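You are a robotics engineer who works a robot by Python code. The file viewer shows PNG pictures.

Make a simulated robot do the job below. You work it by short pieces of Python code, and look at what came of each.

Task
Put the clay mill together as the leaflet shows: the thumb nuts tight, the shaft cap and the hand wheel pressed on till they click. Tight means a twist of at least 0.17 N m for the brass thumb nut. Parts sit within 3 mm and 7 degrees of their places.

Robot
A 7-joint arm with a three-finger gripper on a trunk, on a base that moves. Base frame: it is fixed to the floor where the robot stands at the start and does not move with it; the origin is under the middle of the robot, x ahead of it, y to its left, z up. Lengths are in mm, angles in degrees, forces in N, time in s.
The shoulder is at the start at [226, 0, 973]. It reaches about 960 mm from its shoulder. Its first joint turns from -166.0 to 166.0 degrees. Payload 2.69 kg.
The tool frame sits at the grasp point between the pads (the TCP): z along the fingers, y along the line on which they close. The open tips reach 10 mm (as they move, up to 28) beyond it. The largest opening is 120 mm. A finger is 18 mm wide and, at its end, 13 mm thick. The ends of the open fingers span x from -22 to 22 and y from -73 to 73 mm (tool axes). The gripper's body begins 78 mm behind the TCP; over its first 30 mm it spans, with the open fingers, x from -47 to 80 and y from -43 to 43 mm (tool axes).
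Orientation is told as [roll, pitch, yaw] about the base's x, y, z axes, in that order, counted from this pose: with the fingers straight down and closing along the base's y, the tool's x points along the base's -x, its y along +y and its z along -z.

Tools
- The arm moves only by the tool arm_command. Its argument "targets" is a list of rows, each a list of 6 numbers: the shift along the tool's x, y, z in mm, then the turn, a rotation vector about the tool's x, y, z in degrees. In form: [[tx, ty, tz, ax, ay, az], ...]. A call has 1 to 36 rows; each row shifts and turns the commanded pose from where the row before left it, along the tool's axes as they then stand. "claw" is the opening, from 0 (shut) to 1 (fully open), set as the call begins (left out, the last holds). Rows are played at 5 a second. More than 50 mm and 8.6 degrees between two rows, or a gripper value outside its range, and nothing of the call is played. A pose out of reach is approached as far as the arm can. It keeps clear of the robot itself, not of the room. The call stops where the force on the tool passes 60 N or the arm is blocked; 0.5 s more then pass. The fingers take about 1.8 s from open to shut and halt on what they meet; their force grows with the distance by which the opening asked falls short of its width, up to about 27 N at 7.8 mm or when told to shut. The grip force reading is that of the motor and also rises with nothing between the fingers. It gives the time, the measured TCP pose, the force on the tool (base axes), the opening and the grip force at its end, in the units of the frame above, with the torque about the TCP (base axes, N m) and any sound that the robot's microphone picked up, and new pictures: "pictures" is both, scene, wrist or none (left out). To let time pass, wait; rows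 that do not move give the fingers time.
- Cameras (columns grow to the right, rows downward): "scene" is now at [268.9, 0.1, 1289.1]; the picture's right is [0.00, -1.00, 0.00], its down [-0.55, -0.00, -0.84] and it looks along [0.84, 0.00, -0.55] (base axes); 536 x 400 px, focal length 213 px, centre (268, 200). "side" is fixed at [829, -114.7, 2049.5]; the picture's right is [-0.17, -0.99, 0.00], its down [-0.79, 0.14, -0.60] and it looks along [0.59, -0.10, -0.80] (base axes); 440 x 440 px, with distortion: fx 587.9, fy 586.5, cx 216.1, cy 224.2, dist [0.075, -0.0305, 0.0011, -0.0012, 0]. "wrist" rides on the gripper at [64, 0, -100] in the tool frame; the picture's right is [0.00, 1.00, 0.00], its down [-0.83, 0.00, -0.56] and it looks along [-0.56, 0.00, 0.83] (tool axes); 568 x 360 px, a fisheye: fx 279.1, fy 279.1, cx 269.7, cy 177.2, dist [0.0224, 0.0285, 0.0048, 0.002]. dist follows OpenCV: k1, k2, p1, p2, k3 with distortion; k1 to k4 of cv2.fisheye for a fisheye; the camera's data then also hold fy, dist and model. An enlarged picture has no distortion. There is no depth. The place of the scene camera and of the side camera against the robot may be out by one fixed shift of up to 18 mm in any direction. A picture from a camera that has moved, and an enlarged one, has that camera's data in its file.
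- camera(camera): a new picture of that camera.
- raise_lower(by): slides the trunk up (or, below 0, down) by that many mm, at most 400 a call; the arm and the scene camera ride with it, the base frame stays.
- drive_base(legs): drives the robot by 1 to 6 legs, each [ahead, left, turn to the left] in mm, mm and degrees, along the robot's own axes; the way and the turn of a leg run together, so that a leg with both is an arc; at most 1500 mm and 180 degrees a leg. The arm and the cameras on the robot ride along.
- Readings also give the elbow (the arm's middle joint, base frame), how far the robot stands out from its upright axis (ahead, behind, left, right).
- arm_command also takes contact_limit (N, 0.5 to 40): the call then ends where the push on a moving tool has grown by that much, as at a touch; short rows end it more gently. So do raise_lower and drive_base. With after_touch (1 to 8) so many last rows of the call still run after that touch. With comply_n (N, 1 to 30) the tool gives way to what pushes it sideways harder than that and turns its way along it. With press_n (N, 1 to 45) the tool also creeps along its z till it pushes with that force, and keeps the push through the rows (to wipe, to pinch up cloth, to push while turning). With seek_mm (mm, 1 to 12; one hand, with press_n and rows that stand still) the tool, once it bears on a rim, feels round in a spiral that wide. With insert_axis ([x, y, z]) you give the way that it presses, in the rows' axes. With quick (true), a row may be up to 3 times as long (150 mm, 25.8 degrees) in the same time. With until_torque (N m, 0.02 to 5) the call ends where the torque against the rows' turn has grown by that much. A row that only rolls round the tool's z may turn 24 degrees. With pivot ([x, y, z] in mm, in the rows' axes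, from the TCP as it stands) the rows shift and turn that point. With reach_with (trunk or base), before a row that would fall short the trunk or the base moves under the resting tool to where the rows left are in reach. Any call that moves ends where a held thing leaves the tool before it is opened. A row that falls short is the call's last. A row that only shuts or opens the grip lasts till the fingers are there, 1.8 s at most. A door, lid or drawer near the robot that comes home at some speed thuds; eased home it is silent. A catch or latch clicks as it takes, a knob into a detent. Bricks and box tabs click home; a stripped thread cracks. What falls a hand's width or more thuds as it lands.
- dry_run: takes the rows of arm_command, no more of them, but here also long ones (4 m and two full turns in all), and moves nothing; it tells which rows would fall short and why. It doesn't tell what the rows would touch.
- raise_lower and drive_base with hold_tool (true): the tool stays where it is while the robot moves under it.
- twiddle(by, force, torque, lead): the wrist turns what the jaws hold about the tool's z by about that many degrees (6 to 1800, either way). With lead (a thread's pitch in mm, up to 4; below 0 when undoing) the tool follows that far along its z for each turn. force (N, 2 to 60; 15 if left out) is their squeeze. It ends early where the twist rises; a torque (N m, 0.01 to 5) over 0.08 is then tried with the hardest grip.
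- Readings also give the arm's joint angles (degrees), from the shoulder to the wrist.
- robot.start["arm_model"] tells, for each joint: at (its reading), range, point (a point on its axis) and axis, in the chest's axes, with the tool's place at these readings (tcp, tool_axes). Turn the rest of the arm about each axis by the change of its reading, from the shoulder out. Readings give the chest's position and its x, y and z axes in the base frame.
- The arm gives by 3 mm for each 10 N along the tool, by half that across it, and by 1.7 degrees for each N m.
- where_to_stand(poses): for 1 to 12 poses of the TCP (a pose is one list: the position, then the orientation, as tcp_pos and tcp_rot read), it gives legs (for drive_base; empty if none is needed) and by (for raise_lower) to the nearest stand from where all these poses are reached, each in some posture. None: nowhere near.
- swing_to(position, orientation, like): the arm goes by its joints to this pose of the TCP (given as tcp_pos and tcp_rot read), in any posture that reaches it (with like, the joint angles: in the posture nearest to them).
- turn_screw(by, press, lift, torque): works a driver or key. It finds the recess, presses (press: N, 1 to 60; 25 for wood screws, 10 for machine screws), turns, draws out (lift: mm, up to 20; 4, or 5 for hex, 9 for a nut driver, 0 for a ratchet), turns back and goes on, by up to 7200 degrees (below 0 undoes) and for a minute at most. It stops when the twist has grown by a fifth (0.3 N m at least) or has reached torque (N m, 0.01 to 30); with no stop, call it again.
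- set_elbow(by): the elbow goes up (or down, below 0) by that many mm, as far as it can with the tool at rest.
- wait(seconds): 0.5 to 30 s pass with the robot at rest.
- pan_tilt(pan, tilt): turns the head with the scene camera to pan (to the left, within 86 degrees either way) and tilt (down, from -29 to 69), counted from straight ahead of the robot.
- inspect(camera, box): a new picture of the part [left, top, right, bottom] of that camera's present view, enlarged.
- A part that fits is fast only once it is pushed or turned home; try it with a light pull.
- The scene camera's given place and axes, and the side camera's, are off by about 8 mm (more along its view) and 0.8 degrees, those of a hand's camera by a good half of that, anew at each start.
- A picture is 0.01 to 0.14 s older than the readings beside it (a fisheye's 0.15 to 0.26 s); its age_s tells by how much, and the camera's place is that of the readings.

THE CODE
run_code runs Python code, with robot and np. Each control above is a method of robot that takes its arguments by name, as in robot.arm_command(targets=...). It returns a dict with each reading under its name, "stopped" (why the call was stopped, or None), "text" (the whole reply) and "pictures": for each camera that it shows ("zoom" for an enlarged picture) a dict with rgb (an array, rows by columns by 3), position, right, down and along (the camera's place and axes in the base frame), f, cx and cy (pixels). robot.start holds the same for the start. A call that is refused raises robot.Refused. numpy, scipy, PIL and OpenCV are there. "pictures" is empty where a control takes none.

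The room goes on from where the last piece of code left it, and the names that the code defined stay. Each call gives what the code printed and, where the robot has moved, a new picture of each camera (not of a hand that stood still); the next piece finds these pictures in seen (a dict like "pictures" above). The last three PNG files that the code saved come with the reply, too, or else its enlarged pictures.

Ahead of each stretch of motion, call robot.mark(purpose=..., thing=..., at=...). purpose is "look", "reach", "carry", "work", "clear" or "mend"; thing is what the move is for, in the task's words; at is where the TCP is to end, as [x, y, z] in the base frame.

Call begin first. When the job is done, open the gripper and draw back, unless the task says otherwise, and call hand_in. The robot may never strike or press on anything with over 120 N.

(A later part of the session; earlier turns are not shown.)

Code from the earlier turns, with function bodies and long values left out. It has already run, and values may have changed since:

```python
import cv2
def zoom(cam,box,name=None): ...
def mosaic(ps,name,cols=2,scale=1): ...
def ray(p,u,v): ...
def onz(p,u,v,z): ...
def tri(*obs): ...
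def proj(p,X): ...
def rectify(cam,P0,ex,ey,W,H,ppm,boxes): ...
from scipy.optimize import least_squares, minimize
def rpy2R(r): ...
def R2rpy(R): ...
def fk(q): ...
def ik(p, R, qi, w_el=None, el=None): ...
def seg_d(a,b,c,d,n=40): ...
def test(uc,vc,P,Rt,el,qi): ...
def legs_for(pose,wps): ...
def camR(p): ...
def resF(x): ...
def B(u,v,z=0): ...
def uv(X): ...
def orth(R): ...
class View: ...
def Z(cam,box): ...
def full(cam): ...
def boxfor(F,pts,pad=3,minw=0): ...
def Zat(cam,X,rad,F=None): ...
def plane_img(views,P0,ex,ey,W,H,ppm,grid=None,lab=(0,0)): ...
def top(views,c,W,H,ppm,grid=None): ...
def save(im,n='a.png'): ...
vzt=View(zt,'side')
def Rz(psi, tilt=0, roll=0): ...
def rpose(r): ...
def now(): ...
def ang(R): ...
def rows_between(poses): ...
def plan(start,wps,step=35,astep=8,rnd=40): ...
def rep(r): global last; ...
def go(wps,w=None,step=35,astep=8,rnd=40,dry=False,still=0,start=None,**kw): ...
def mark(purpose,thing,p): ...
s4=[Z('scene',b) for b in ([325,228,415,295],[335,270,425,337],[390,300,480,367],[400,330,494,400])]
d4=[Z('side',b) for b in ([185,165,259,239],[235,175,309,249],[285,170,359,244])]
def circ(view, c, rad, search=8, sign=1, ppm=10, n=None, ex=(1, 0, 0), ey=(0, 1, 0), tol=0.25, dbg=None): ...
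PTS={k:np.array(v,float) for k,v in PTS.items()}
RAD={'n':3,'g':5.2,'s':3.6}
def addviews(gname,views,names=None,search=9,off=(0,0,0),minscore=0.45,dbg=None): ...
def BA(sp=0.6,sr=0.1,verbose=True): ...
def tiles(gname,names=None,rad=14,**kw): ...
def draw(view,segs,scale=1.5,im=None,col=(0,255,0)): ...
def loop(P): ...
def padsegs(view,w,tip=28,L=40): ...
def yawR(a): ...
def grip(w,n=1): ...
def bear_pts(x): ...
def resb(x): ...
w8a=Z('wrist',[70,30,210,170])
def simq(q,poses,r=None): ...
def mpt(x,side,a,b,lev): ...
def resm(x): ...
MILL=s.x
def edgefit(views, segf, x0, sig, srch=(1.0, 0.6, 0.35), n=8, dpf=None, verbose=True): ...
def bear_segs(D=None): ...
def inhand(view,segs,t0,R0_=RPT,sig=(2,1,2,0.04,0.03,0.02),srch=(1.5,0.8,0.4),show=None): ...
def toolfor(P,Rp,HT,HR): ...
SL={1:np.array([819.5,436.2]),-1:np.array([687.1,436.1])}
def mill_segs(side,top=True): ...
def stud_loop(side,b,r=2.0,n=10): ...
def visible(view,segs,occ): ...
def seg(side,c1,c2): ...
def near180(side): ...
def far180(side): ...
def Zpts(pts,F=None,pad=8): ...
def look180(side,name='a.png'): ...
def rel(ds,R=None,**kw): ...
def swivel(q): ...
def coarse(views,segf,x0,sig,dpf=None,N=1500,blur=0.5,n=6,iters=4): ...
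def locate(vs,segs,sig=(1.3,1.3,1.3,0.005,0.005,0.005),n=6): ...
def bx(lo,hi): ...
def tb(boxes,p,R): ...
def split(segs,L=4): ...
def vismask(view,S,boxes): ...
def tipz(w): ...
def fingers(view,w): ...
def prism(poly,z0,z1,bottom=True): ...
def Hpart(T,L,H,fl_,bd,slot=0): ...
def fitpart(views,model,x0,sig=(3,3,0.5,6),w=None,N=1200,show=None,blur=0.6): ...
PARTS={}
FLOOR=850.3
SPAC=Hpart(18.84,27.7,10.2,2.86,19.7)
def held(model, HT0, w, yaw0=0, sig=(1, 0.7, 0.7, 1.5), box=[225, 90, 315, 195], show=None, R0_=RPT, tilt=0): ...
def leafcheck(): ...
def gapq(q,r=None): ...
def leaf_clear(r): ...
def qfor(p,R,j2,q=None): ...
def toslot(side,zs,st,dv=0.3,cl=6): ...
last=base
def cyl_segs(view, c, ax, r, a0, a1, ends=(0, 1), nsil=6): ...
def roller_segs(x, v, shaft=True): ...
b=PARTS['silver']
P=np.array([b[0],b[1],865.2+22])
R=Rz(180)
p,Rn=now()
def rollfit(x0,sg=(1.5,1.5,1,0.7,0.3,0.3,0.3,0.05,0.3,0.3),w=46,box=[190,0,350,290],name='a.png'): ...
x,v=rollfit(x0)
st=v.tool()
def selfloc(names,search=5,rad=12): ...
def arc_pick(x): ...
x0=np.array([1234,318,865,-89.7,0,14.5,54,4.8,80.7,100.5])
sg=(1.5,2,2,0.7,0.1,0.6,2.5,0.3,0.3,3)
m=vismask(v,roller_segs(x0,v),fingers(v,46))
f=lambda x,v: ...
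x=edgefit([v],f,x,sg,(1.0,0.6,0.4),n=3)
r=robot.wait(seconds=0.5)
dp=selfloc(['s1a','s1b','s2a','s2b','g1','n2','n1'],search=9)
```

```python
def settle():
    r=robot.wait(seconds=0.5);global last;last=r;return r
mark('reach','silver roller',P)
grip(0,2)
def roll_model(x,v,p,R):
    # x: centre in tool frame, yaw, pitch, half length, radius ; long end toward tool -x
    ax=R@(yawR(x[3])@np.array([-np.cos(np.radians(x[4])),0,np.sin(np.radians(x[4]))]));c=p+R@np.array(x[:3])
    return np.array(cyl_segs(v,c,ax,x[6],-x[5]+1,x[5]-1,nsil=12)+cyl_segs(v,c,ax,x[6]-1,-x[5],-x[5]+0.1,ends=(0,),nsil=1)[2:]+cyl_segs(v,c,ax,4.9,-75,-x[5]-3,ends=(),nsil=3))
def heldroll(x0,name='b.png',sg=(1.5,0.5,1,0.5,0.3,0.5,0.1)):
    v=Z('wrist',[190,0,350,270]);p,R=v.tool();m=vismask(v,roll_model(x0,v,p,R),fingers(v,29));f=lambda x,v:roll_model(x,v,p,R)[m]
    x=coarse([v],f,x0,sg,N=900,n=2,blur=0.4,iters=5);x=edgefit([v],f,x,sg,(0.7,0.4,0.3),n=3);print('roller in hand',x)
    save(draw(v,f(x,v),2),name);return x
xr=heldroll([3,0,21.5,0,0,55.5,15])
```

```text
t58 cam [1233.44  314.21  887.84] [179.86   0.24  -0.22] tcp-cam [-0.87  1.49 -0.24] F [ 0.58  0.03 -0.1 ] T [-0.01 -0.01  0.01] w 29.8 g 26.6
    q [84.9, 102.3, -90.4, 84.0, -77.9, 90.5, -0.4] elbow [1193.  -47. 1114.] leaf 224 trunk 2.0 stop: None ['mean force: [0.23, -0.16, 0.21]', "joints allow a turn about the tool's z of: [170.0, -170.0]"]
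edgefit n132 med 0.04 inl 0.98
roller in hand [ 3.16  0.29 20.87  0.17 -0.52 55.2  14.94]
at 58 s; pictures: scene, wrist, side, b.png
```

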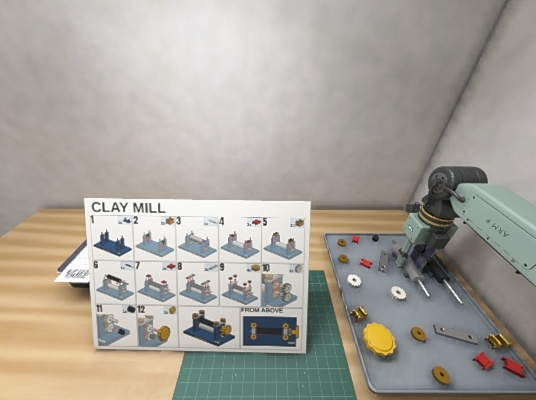

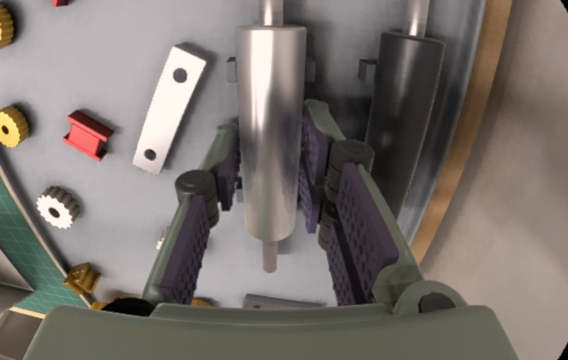

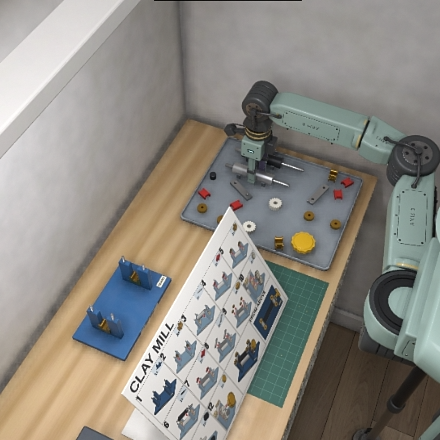

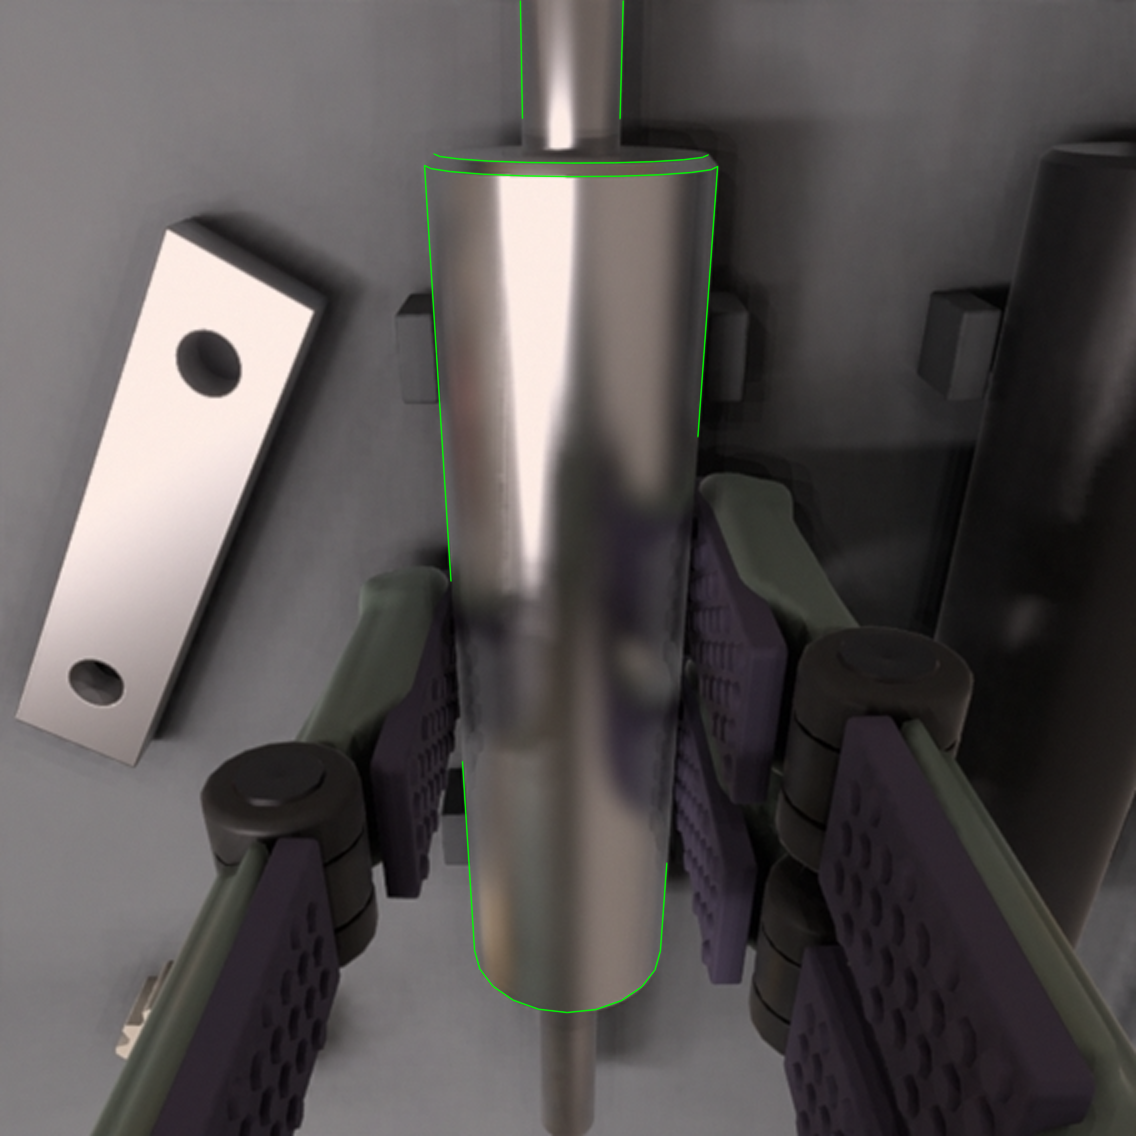

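```python
LAB=[w8a.onz(q[0]/1.5,q[1]/1.5,MILL[7]+0.1) for q in [(647,605),(785,605),(792,656),(659,656)]];print(LAB)
MS=[];MB=[bx((644,371,848),(866,502,859.7))]
for side in (1,-1):
    MB.append(bx(mpt(MILL,side,-1,-2,0),mpt(MILL,side,1,2,1)))
    for b_ in (1,-1):
        c=[mpt(MILL,side,a,b_*k,2) for a,k in [(-1,1),(1,1),(1,2),(-1,2)]]
        MS+=list(split(loop(c),6))+list(split([(q,q-[0,0,MILL[9]-MILL[8]]) for q in c],8))+stud_loop(side,b_)
        MB.append(bx(mpt(MILL,side,-1,b_,1),mpt(MILL,side,1,2*b_,2)));t=mpt(MILL,side,0,3*b_,3);MB.append(bx(t-[3,3,22],t+[3,3,-1]))
        MB.append(bx(mpt(MILL,side,-0.8,b_,2)+[0,b_*1.3,0],mpt(MILL,side,0.8,2*b_,2)+[0,-b_*1.3,2]))
MS+=list(split(loop(LAB),6));MS=np.array(MS)
OCC=[bx((SL[s_][0]-9.5,422,871),(SL[s_][0]+9.5,450.5,893.5)) for s_ in (1,-1)]
def lookmill(w,heldbox=None,name='a.png',extra=None,sig=(1.3,1.3,1.3,0.005,0.005,0.005),drop=None):
    F=full('wrist');p,R=F.tool();occ=MB+OCC+fingers(F,w)+(tb(heldbox,p,R) if heldbox else [])
    A=MS if extra is None else np.r_[MS,extra]
    if drop is not None: A=A[~drop(A.mean(1))]
    m=vismask(F,A,occ)&(F.proj(A.mean(1))[:,1]<298);S=A[m];vs=[];sg=[]
    for sel in (S.mean(1)[:,0]<753,S.mean(1)[:,0]>=753):
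        if sel.sum()>4:
            v=Zpts(S[sel],F);s_=S[sel];s_=s_[vismask(v,s_,[])];vs.append(v);sg.append(s_)
    locate(vs,sg,sig=sig,n=3);mosaic([draw(v,s_) for v,s_ in zip(vs,sg)],name,2);return vs[0].tool()
def rollpose(xr):
    return np.array(xr[:3]),np.stack([-(yawR(xr[3])@[1,0,0]),yawR(xr[3])@[0,1,0],[0,0,-1]],1)
HT,HR=rollpose(xr);MC=np.array([753.3,436.4])
pt,R=toolfor([*MC,946],np.eye(3),HT,HR);print(pt,ang(R))
p,Rn=now()
mark('carry','silver roller',pt)
go([(p+[0,0,55],Rn),([1060,415,1000],Rz(115)),([900,436,1005],R),(pt+[0,0,38],R),(pt,R)],step=36,astep=7.5,rnd=16)
r=robot.set_elbow(by=60);rep(r);settle()
xr=heldroll(xr)
RB=[bx((xr[0]-56,-15.5,xr[2]-15),(xr[0]+56,15.5,xr[2]+15)),bx((-125,-5.5,xr[2]-5),(90,5.5,xr[2]+5))]
st=lookmill(30,RB);HT,HR=rollpose(xr);print('roller',st[0]+st[1]@HT,ang(st[1]))
```

```text
[array([831.03, 394.64, 859.81]), array([861.46, 394.66, 859.81]), array([861.19, 382.38, 859.81]), array([831.09, 382.36, 859.81])]
[756.46 436.12 966.87] [89.83  0.    0.  ]
t62 cam [757.9  441.21 966.13] [90.01  0.18 -0.03] tcp-cam [-0.12 -0.87  1.67] F [ 0.36 -0.36 -2.3 ] T [0.   0.01 0.02] w 29.8 g 26.6
    q [34.6, 107.4, -84.4, 83.1, -73.3, 97.2, -39.0] elbow [1012.  188. 1148.] leaf 13 trunk 2.0 stop: None ["joints allow a turn about the tool's z of: [210.0, -130.0]"]
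t63 cam [758.17 441.5  966.62] [89.97  0.15 -0.02] tcp-cam [-0.1  -0.86  1.58] F [ 0.03  0.5  -3.1 ] T [-0.01  0.02 -0.02] w 29.8 g 26.9
    q [34.4, 119.3, -97.8, 82.9, -60.0, 86.5, -43.8] elbow [ 994.  168. 1207.] leaf 54 trunk 2.0 stop: None []
edgefit n138 med 0.03 inl 0.96
roller in hand [ 3.41  0.31 20.29  0.15 -0.42 55.02 14.85]
edgefit n88 med 0.02 inl 0.91
dp [ 1.17 -0.21 -0.25] [ 0.32  0.59 -0.25]
roller [754.81 441.98 945.49] [90.23  0.48  0.54]
at 64 s; pictures: scene, wrist, side, b.png, a.png
```

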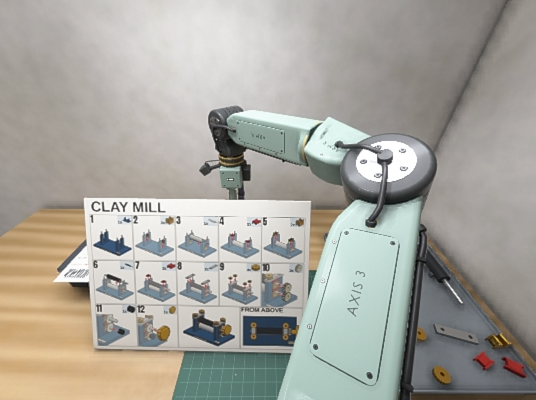

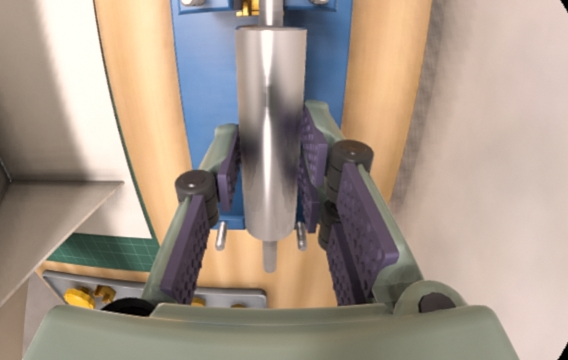

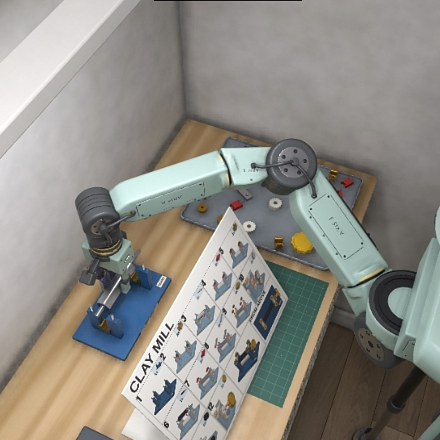

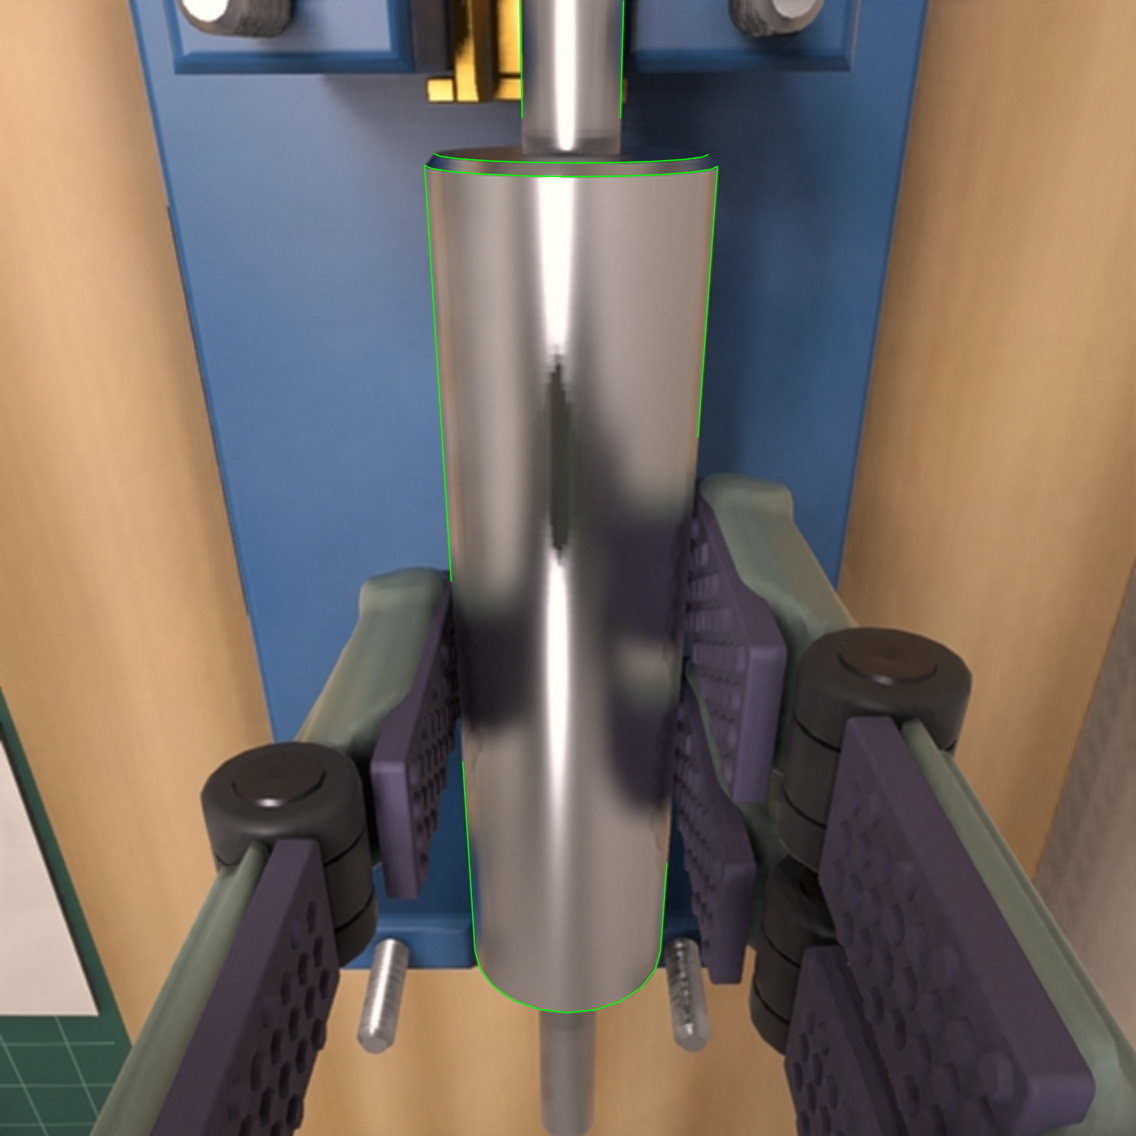

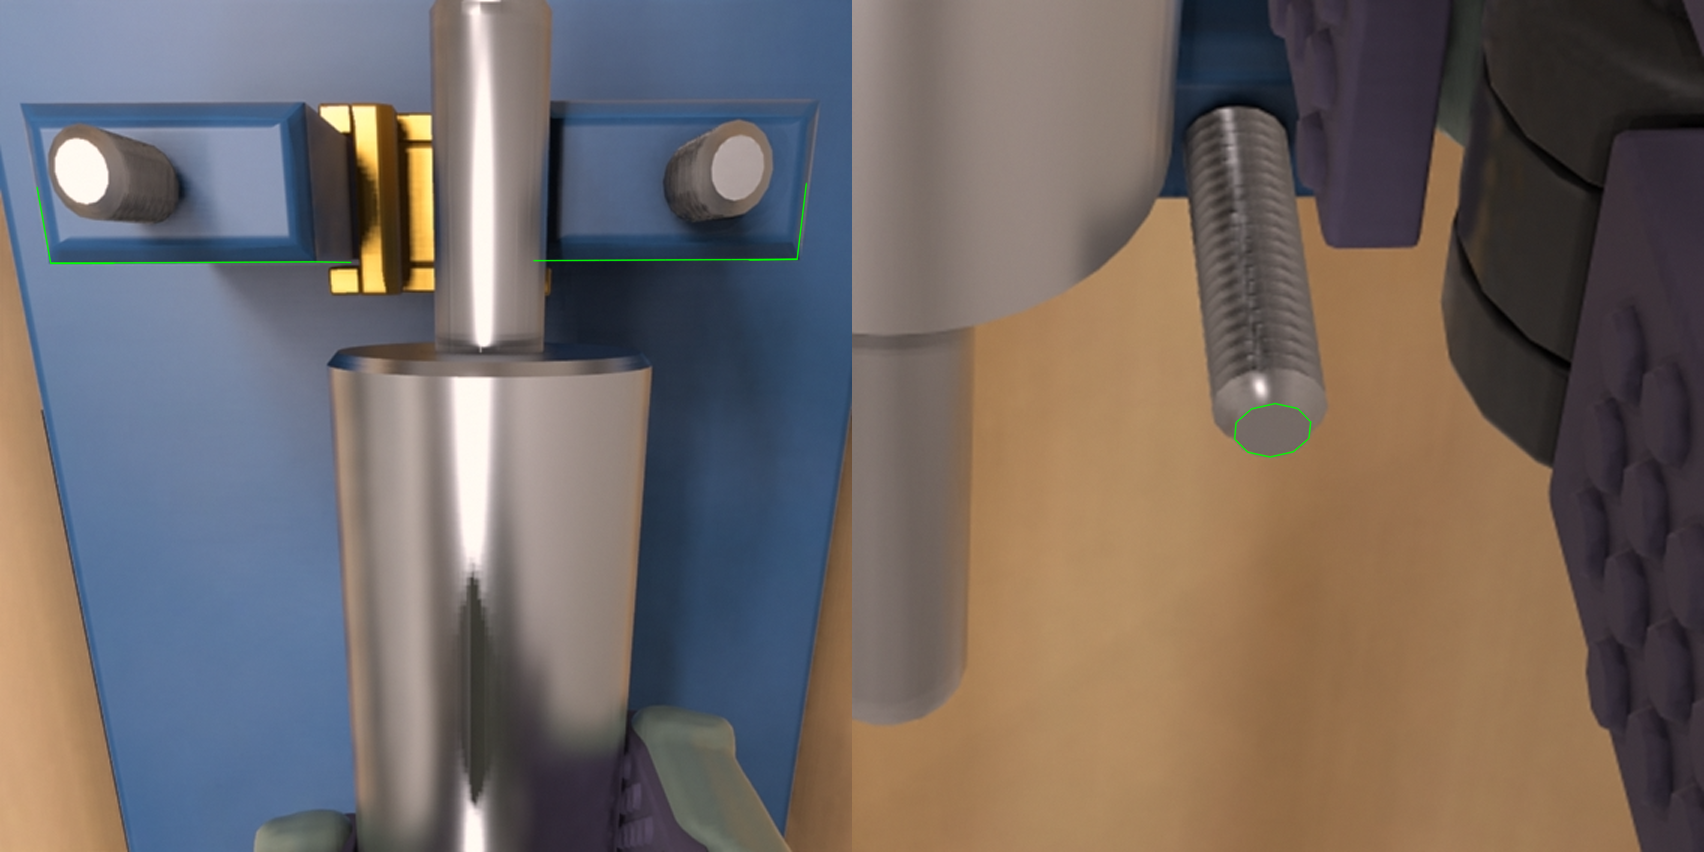

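```python
def lookmill(w,heldbox=None,name='a.png',extra=None,sig=(1.3,1.3,1.3,0.004,0.004,0.004),drop=None):
    F=full('wrist');p,R=F.tool();occ=MB+OCC+fingers(F,w)+(tb(heldbox,p,R) if heldbox else [])
    A=MS if extra is None else np.r_[MS,extra]
    if drop is not None: A=A[~drop(A.mean(1))]
    m=vismask(F,A,occ)&(F.proj(A.mean(1))[:,1]<298);vs=[];sg=[]
    for sel in (A.mean(1)[:,0]<753,A.mean(1)[:,0]>=753):
        if (sel&m).sum()>4:
            v=Zpts(A[sel&m],F,pad=14);s_=A[sel];s_=s_[vismask(v,s_,occ)&(F.proj(s_.mean(1))[:,1]<298)];vs.append(v);sg.append(s_)
    locate(vs,sg,sig=sig,n=3);mosaic([draw(v,s_) for v,s_ in zip(vs,sg)],name,2);return vs[0].tool()
RB=[bx((xr[0]-55,-13,xr[2]-11),(xr[0]+55,13,xr[2]+11)),bx((-100,-5.5,xr[2]-5),(90,5.5,xr[2]+5))]
st=lookmill(30,RB);print('roller',st[0]+st[1]@HT,ang(st[1]))
```

```text
edgefit n202 med 0.06 inl 0.92
dp [-0.04  0.59 -1.12] [-0.09  0.05 -0.24]
roller [754.71 441.91 945.17] [90.22  0.06  0.01]
at 64 s; pictures: a.png
```

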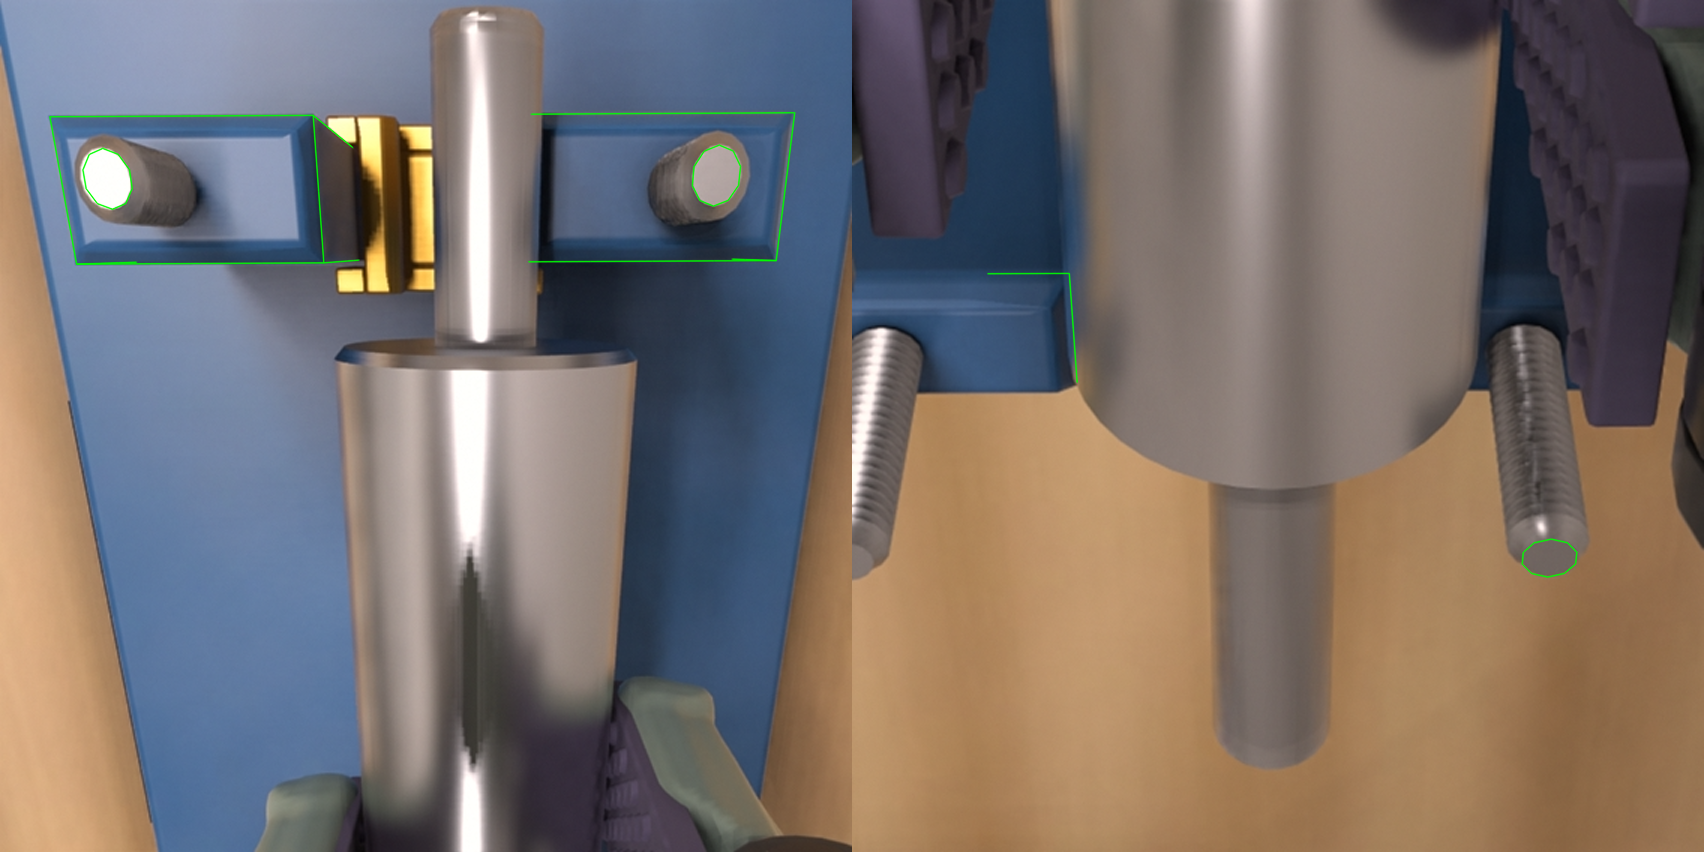

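```python
def place(targets,st,cl=6,Rp=np.eye(3),**kw):
    ps=[st]+[toolfor(t,Rp,HT,HR) for t in targets]
    if cl: kw['contact_limit']=cl
    r=robot.arm_command(targets=rows_between(ps),**kw);rep(r);return r
mark('carry','silver roller',[756.5,436,907])
r=place([[*MC,943],[*MC,912]],st)
r=robot.set_elbow(by=45);rep(r);settle()
st=lookmill(30,RB);print('roller',st[0]+st[1]@HT,ang(st[1]))
```

```text
t66 cam [757.7  435.34 933.25] [89.56 -0.35 -0.04] tcp-cam [-1.53  0.2   0.65] F [ 1.05 -0.5  -2.4 ] T [ 0.02 -0.01  0.  ] w 29.8 g 26.5
    q [35.4, 112.4, -93.7, 86.0, -67.1, 88.2, -40.5] elbow [1012.  179. 1169.] leaf 19 trunk 2.0 stop: None ["joints allow a turn about the tool's z of: [210.0, -130.0]"]
t67 cam [757.64 435.16 933.44] [89.59 -0.28 -0.04] tcp-cam [-1.58  0.18  0.66] F [ 0.47 -0.17 -2.2 ] T [ 0.01 -0.01  0.02] w 29.8 g 26.9
    q [34.0, 121.0, -104.0, 86.2, -57.3, 80.2, -44.5] elbow [ 990.  166. 1211.] leaf 51 trunk 2.0 stop: None []
edgefit n197 med 0.06 inl 0.91
dp [-0.79  0.45 -1.35] [ 0.2   0.04 -0.09]
roller [753.58 436.28 911.74] [89.68 -0.08  0.02]
at 67 s; pictures: scene, wrist, side, a.png
```

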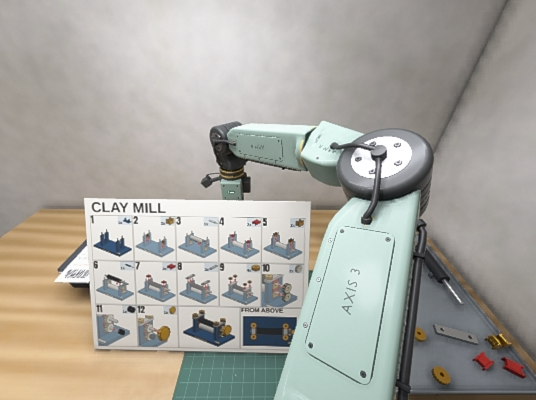

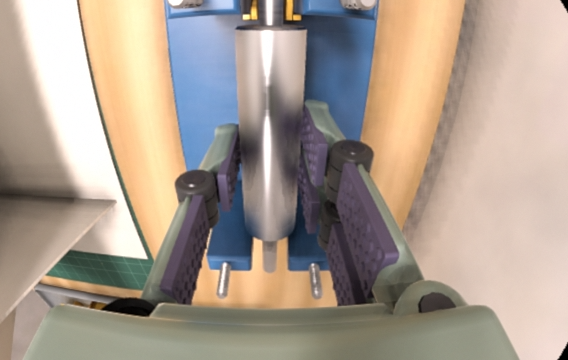

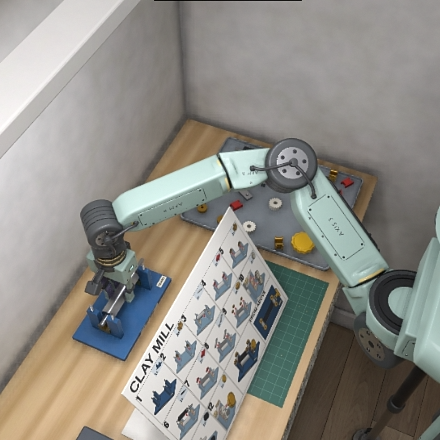

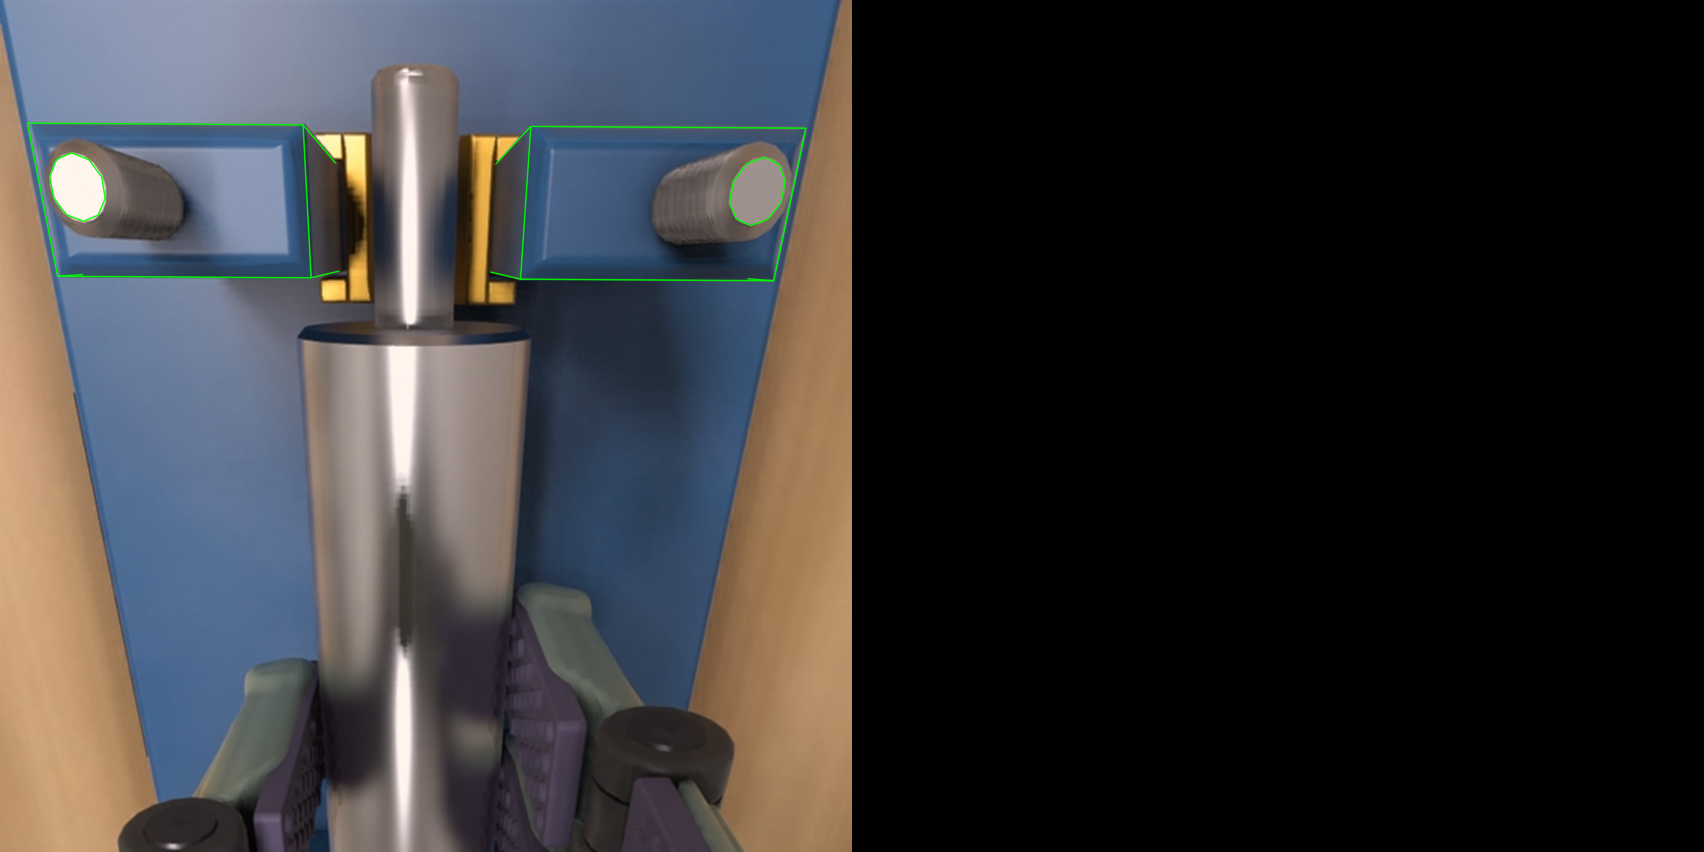

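```python
r=place([[753.5,436.4,883.5]],st);settle()
xr2=heldroll(xr)
st=lookmill(30,RB);print('roller',st[0]+st[1]@np.array(xr2[:3]),ang(st[1]))
```

```text
t69 cam [757.49 436.54 910.89] [89.5  -0.26  0.19] tcp-cam [-1.71  0.31 -1.09] F [ 0.28 -0.42 -2.1 ] T [-0.03  0.01  0.03] w 29.8 g 27.0
    q [34.7, 116.1, -101.4, 87.5, -62.7, 80.8, -42.1] elbow [1005.  176. 1190.] leaf 25 trunk 2.0 stop: stopped in row 1: the force on the tool changed by as much as was asked; the commanded pose now lies on the row's line, as far along as the tool got ["joints allow a turn about the tool's z of: [210.0, -130.0]", "stopped in row 1: the force on the tool changed by as much as was asked; the commanded pose now lies on the row's line, as far along as the tool got"]
edgefit n135 med 0.03 inl 0.96
roller in hand [ 3.55  0.27 19.93  0.16 -0.26 54.95 14.81]
edgefit n175 med 0.07 inl 0.89
dp [-0.81 -0.4  -2.36] [ 0.28  0.06 -0.15]
roller [753.02 436.78 888.54] [89.66  0.03  0.26]
at 70 s; pictures: scene, wrist, side, b.png, a.png
```

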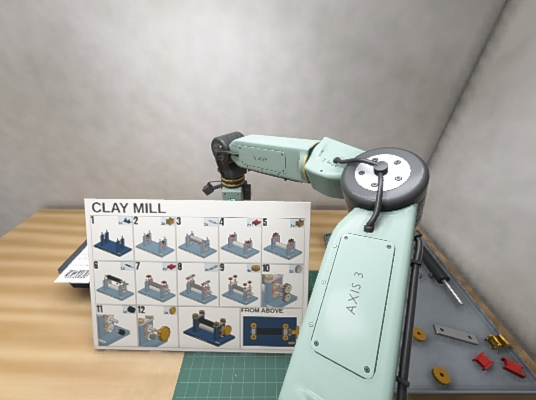

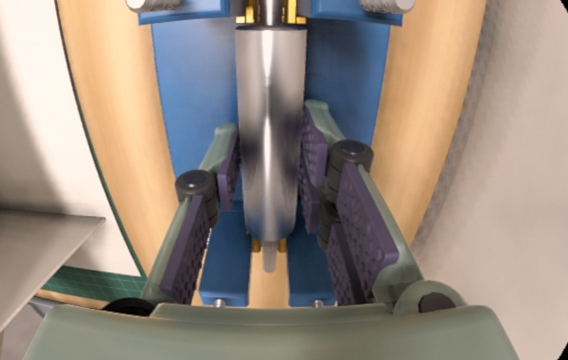

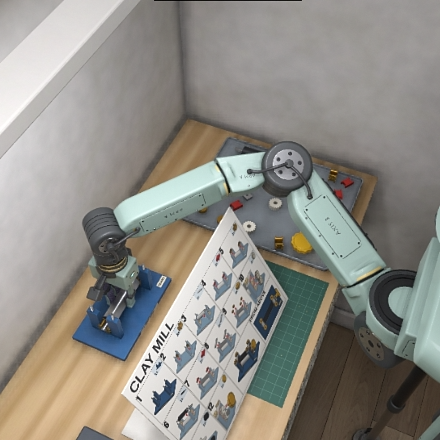

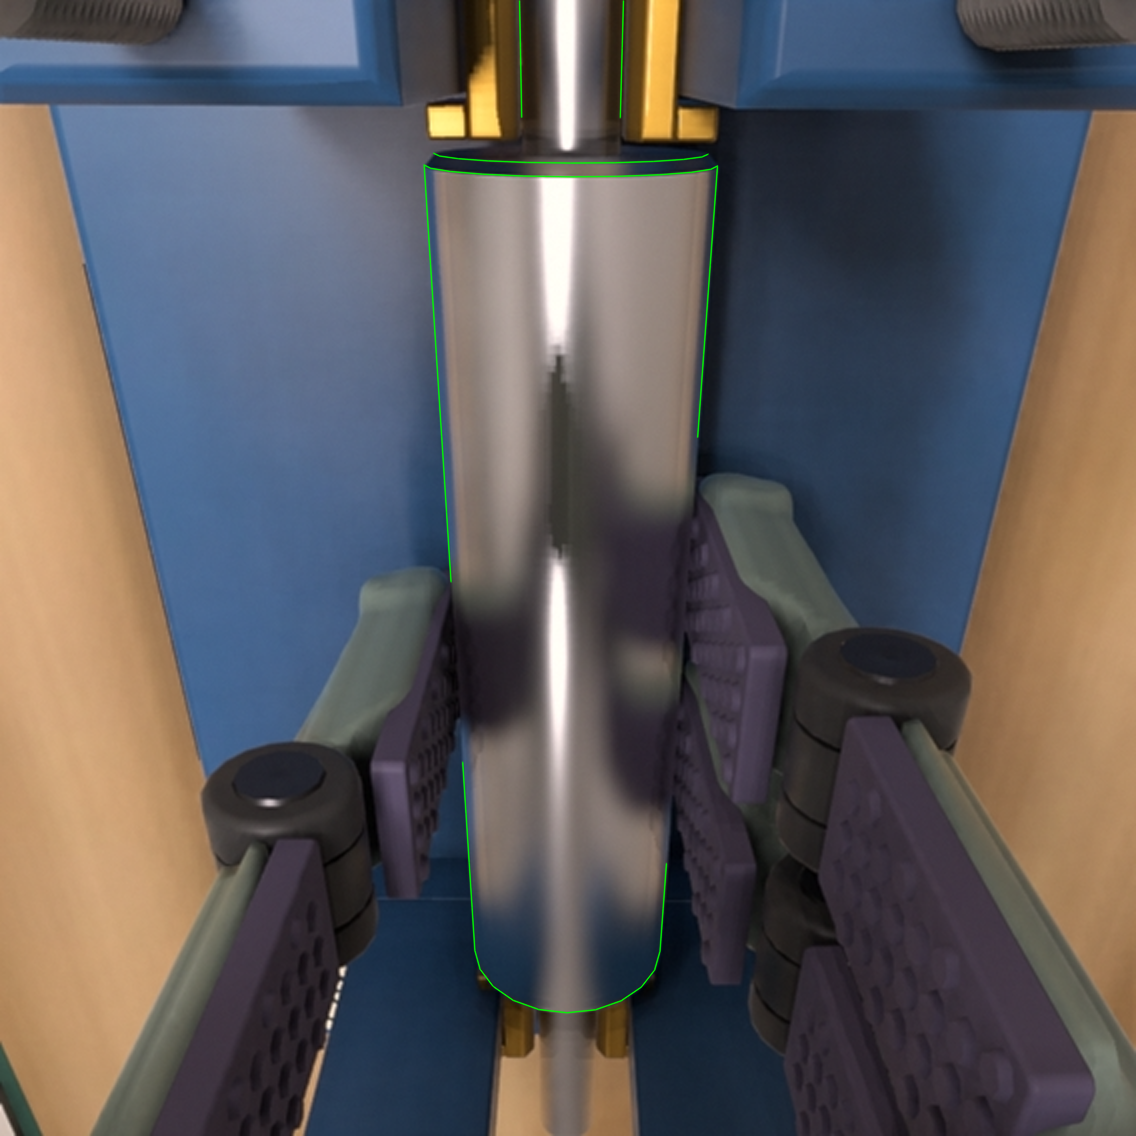

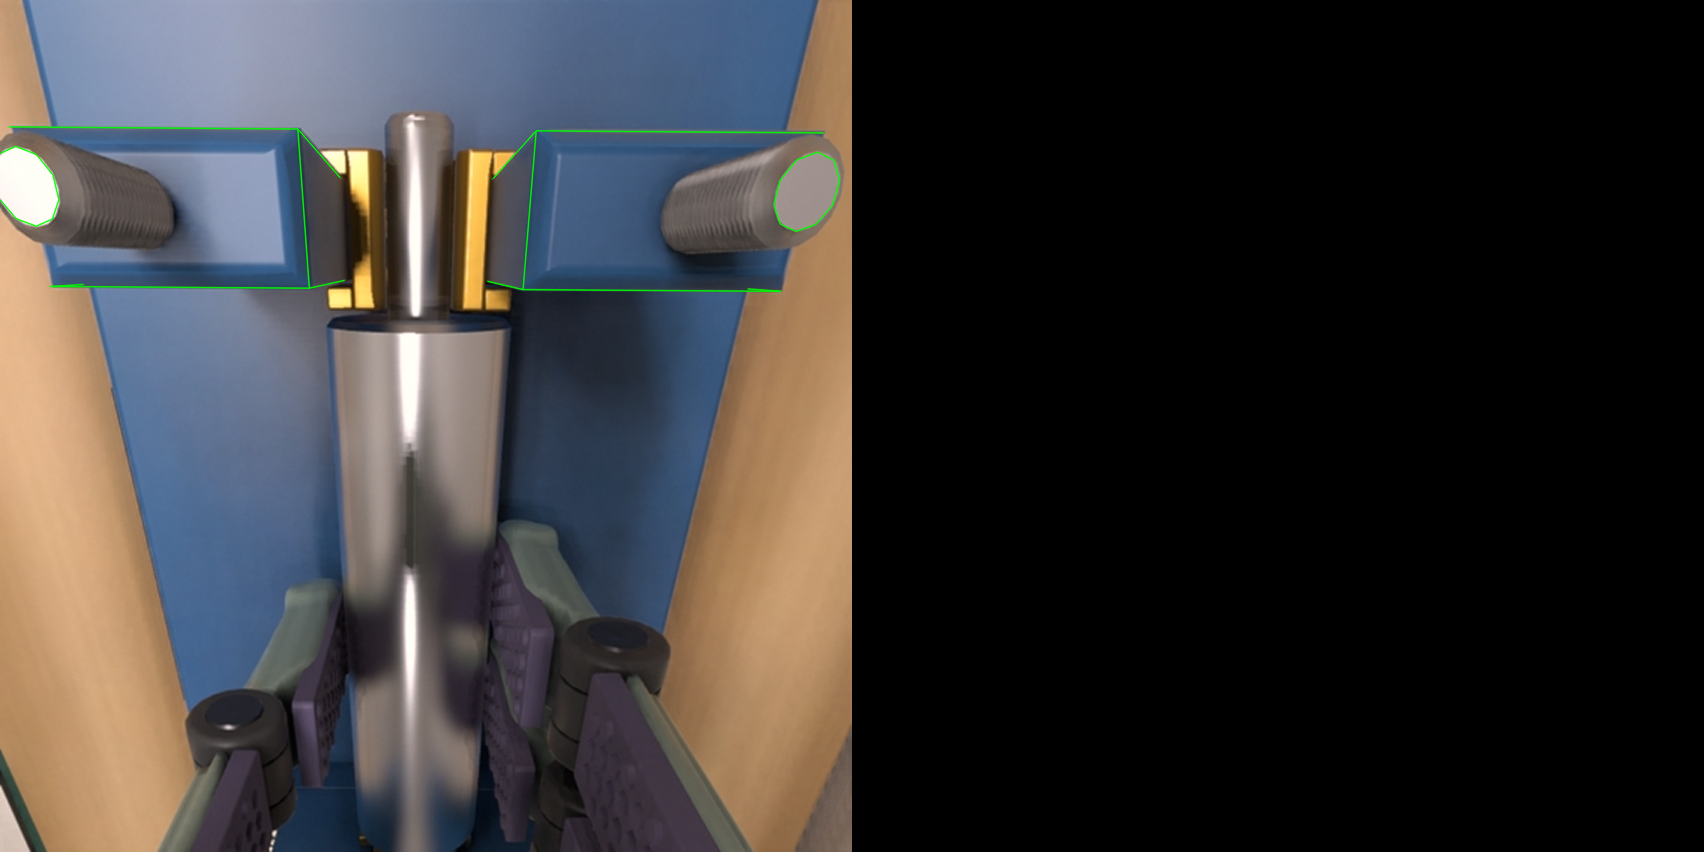

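```python
def foot(im,c0,W,H,ppm,P,psi,w,col=(255,0,255)):
    R=Rz(psi)
    for x0,x1,s in [(-9,9,-1),(4,22,1),(-22,-4,1)]:
        c=np.array([np.r_[P[:2],0]+R@np.array([x,s*y,0]) for x,y in [(x0,w/2),(x1,w/2),(x1,w/2+13),(x0,w/2+13)]])
        q=np.c_[(c[:,0]-c0[0]+W/2)*ppm,(c0[1]+H/2-c[:,1])*ppm];cv2.polylines(im,[(q*16).astype(np.int32)],True,col,1,cv2.LINE_AA,4)
dA=[Z('side',b) for b in ([175,165,249,239],[200,130,274,204],[235,175,309,249],[285,160,359,234],[255,200,329,274],[280,195,354,269])]
c0=[1185,245,858];im=top([vzt]+d4,c0,340,420,3,50)
im2=top(s4,c0,340,420,3,50)
for I in (im,im2):
  for k,psi in [('r1',206),('r2',124.6),('r3',246),('r4',123),('b1',246.5),('b4',264.5)]: foot(I,c0,340,420,3,PARTS[k],psi,29)
mosaic([im,im2],'a.png',2,0.9)
```

```text
at 70 s; pictures: a.png
```

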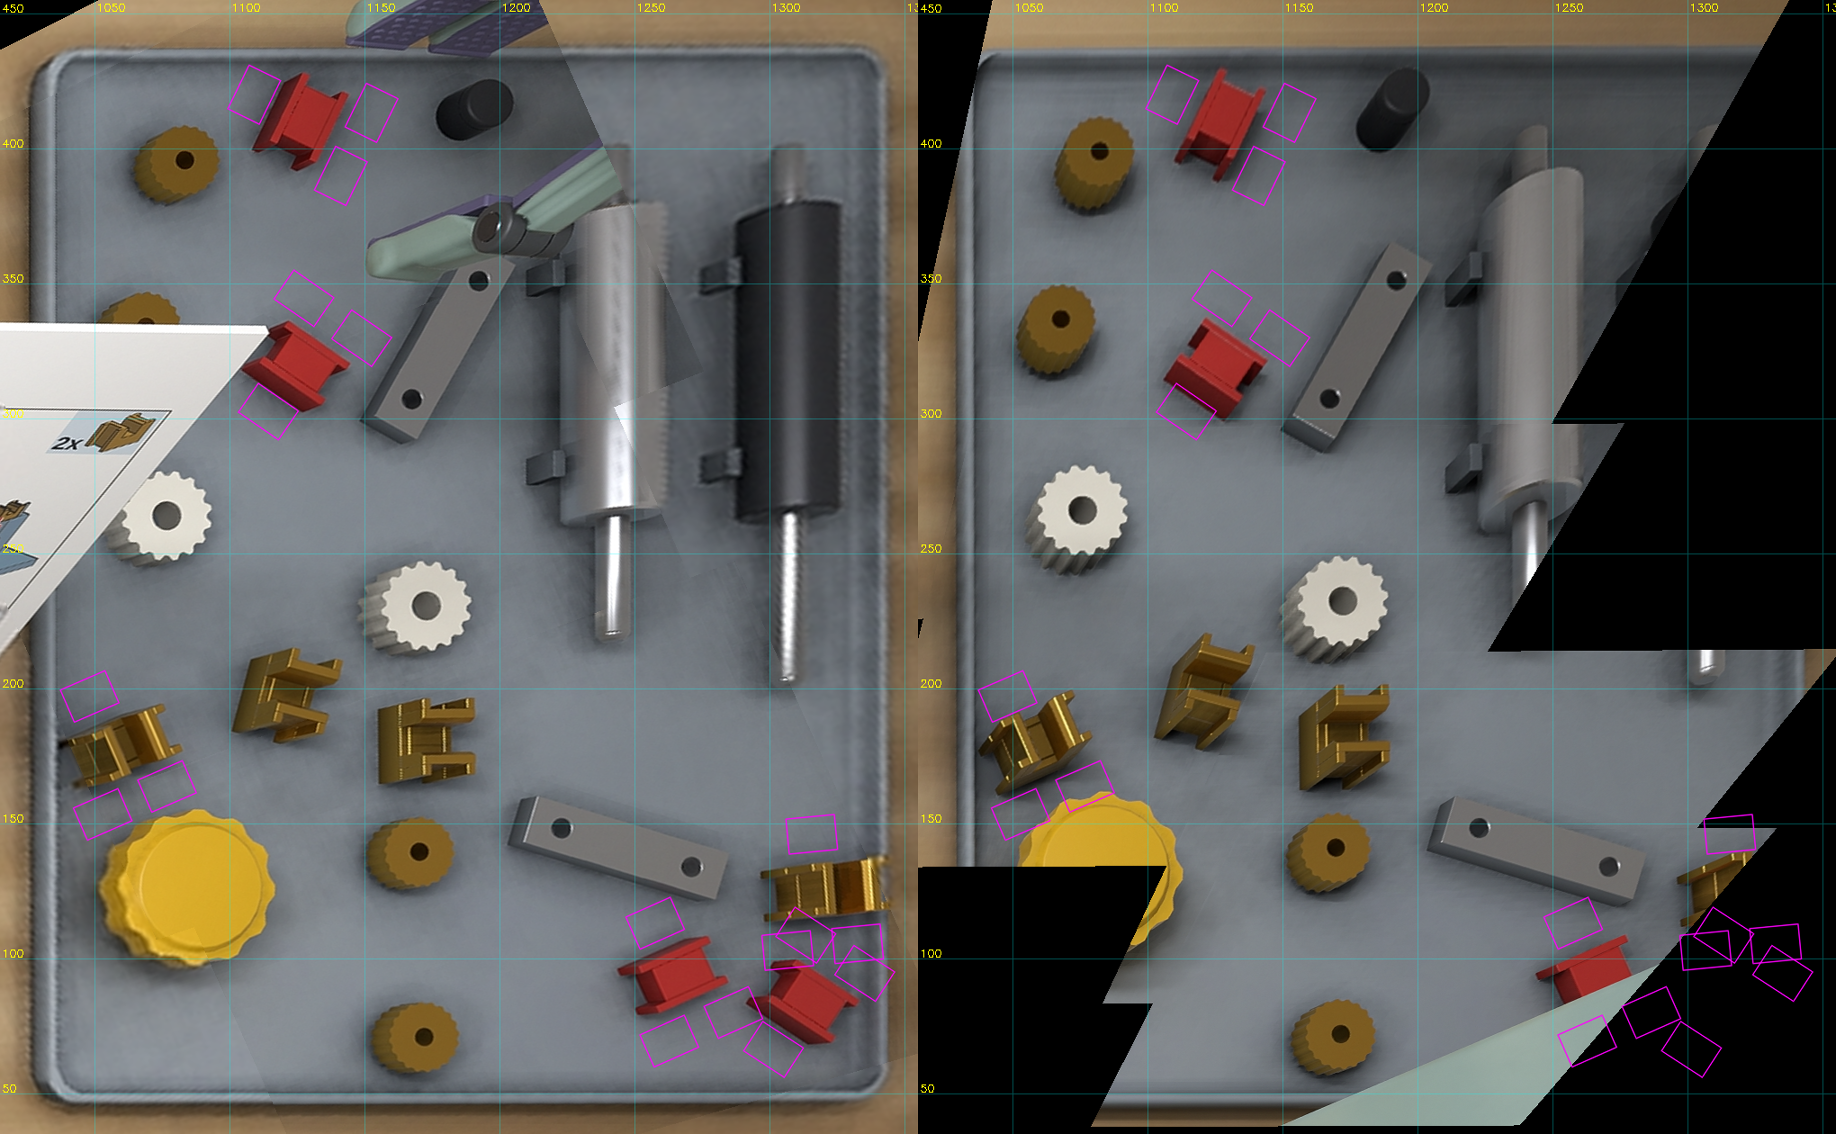

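```python
OCC+=[bx((698,436.4-13,876),(808.5,436.4+13,900)),bx((672,431,882),(854,441.5,892))]
mark('clear','silver roller',[757,436,1003])
grip(42)
b=PARTS['r2'];P=np.array([b[0],b[1],FLOOR+5.7+27]);R=Rz(180-b[3])
p,Rn=now()
go([(p+[0,0,95],Rn),([860,432,1006],Rz(97))],step=38,rnd=16)
mark('reach','red spacer',P)
go([([1020,385,990],Rz(115)),(P+[0,0,60],R),(P,R)],w=30,step=36,rnd=20);settle()
def pickcheck(model,b,w,box=[205,90,335,220],name='a.png',extra=[]):
    v=Z('wrist',box);sh=[];x=fitpart([v],model,[b[0],b[1],FLOOR,b[3]],sig=(2,2,1.2,2),w=w,show=sh,blur=0.4);st=v.tool()
    t=st[1].T@(x[:3]-st[0]);print('part in tool',t,'yaw err',(180-x[3]-ang(st[1])[0]+90)%180-90);mosaic([cv2.resize(sh[0],(440,440))]+extra,name,3,1.3);return t
dz=Zat('side',[753,436,890],90)
t=pickcheck(SPAC,b,30,extra=[dz.rgb]);leafcheck()
```

```text
t70 cam [757.98 435.55 910.58] [89.57 -0.36  0.2 ] tcp-cam [-0.31  1.35  1.92] F [0.11 0.19 0.4 ] T [ 0.02  0.01 -0.03] w 42.0 g 0.0
    q [34.8, 116.1, -101.4, 87.4, -62.6, 80.9, -42.2] elbow [1003.  173. 1188.] leaf 26 trunk 2.0 stop: None ['mean force: [-0.3, -0.09, -0.86]', "joints allow a turn about the tool's z of: [210.0, -130.0]"]
t72 cam [ 858.83  431.74 1005.12] [96.89  0.34 -0.06] tcp-cam [-0.82 -0.11  2.48] F [0.39 0.5  0.4 ] T [-0.01 -0.03 -0.02] w 42.0 g 0.0
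    q [46.7, 112.0, -82.9, 84.0, -68.8, 98.6, -42.2] elbow [1061.  139. 1174.] leaf 73 trunk 2.0 stop: None ["joints allow a turn about the tool's z of: [220.0, -130.0]"]
t75 cam [1125.31  318.43  882.08] [124.66  -0.04   0.05] tcp-cam [-0.91 -0.51  0.82] F [ 0.19 -0.11  0.3 ] T [-0.03 -0.02 -0.05] w 30.1 g 0.0
    q [83.4, 102.1, -88.1, 99.3, -77.7, 89.8, -38.8] elbow [1189.  -36. 1112.] leaf 161 trunk 2.0 stop: None ["joints allow a turn about the tool's z of: [140.0, -130.0]"]
edgefit n137 med 0.06 inl 0.92
[1125.74  321.03  850.85   55.67]
part in tool [ 1.01  2.31 31.34] yaw err -0.3106857560531182
leaflet shift px [ 0. -0.]
at 75 s; pictures: scene, wrist, side, a.png
```

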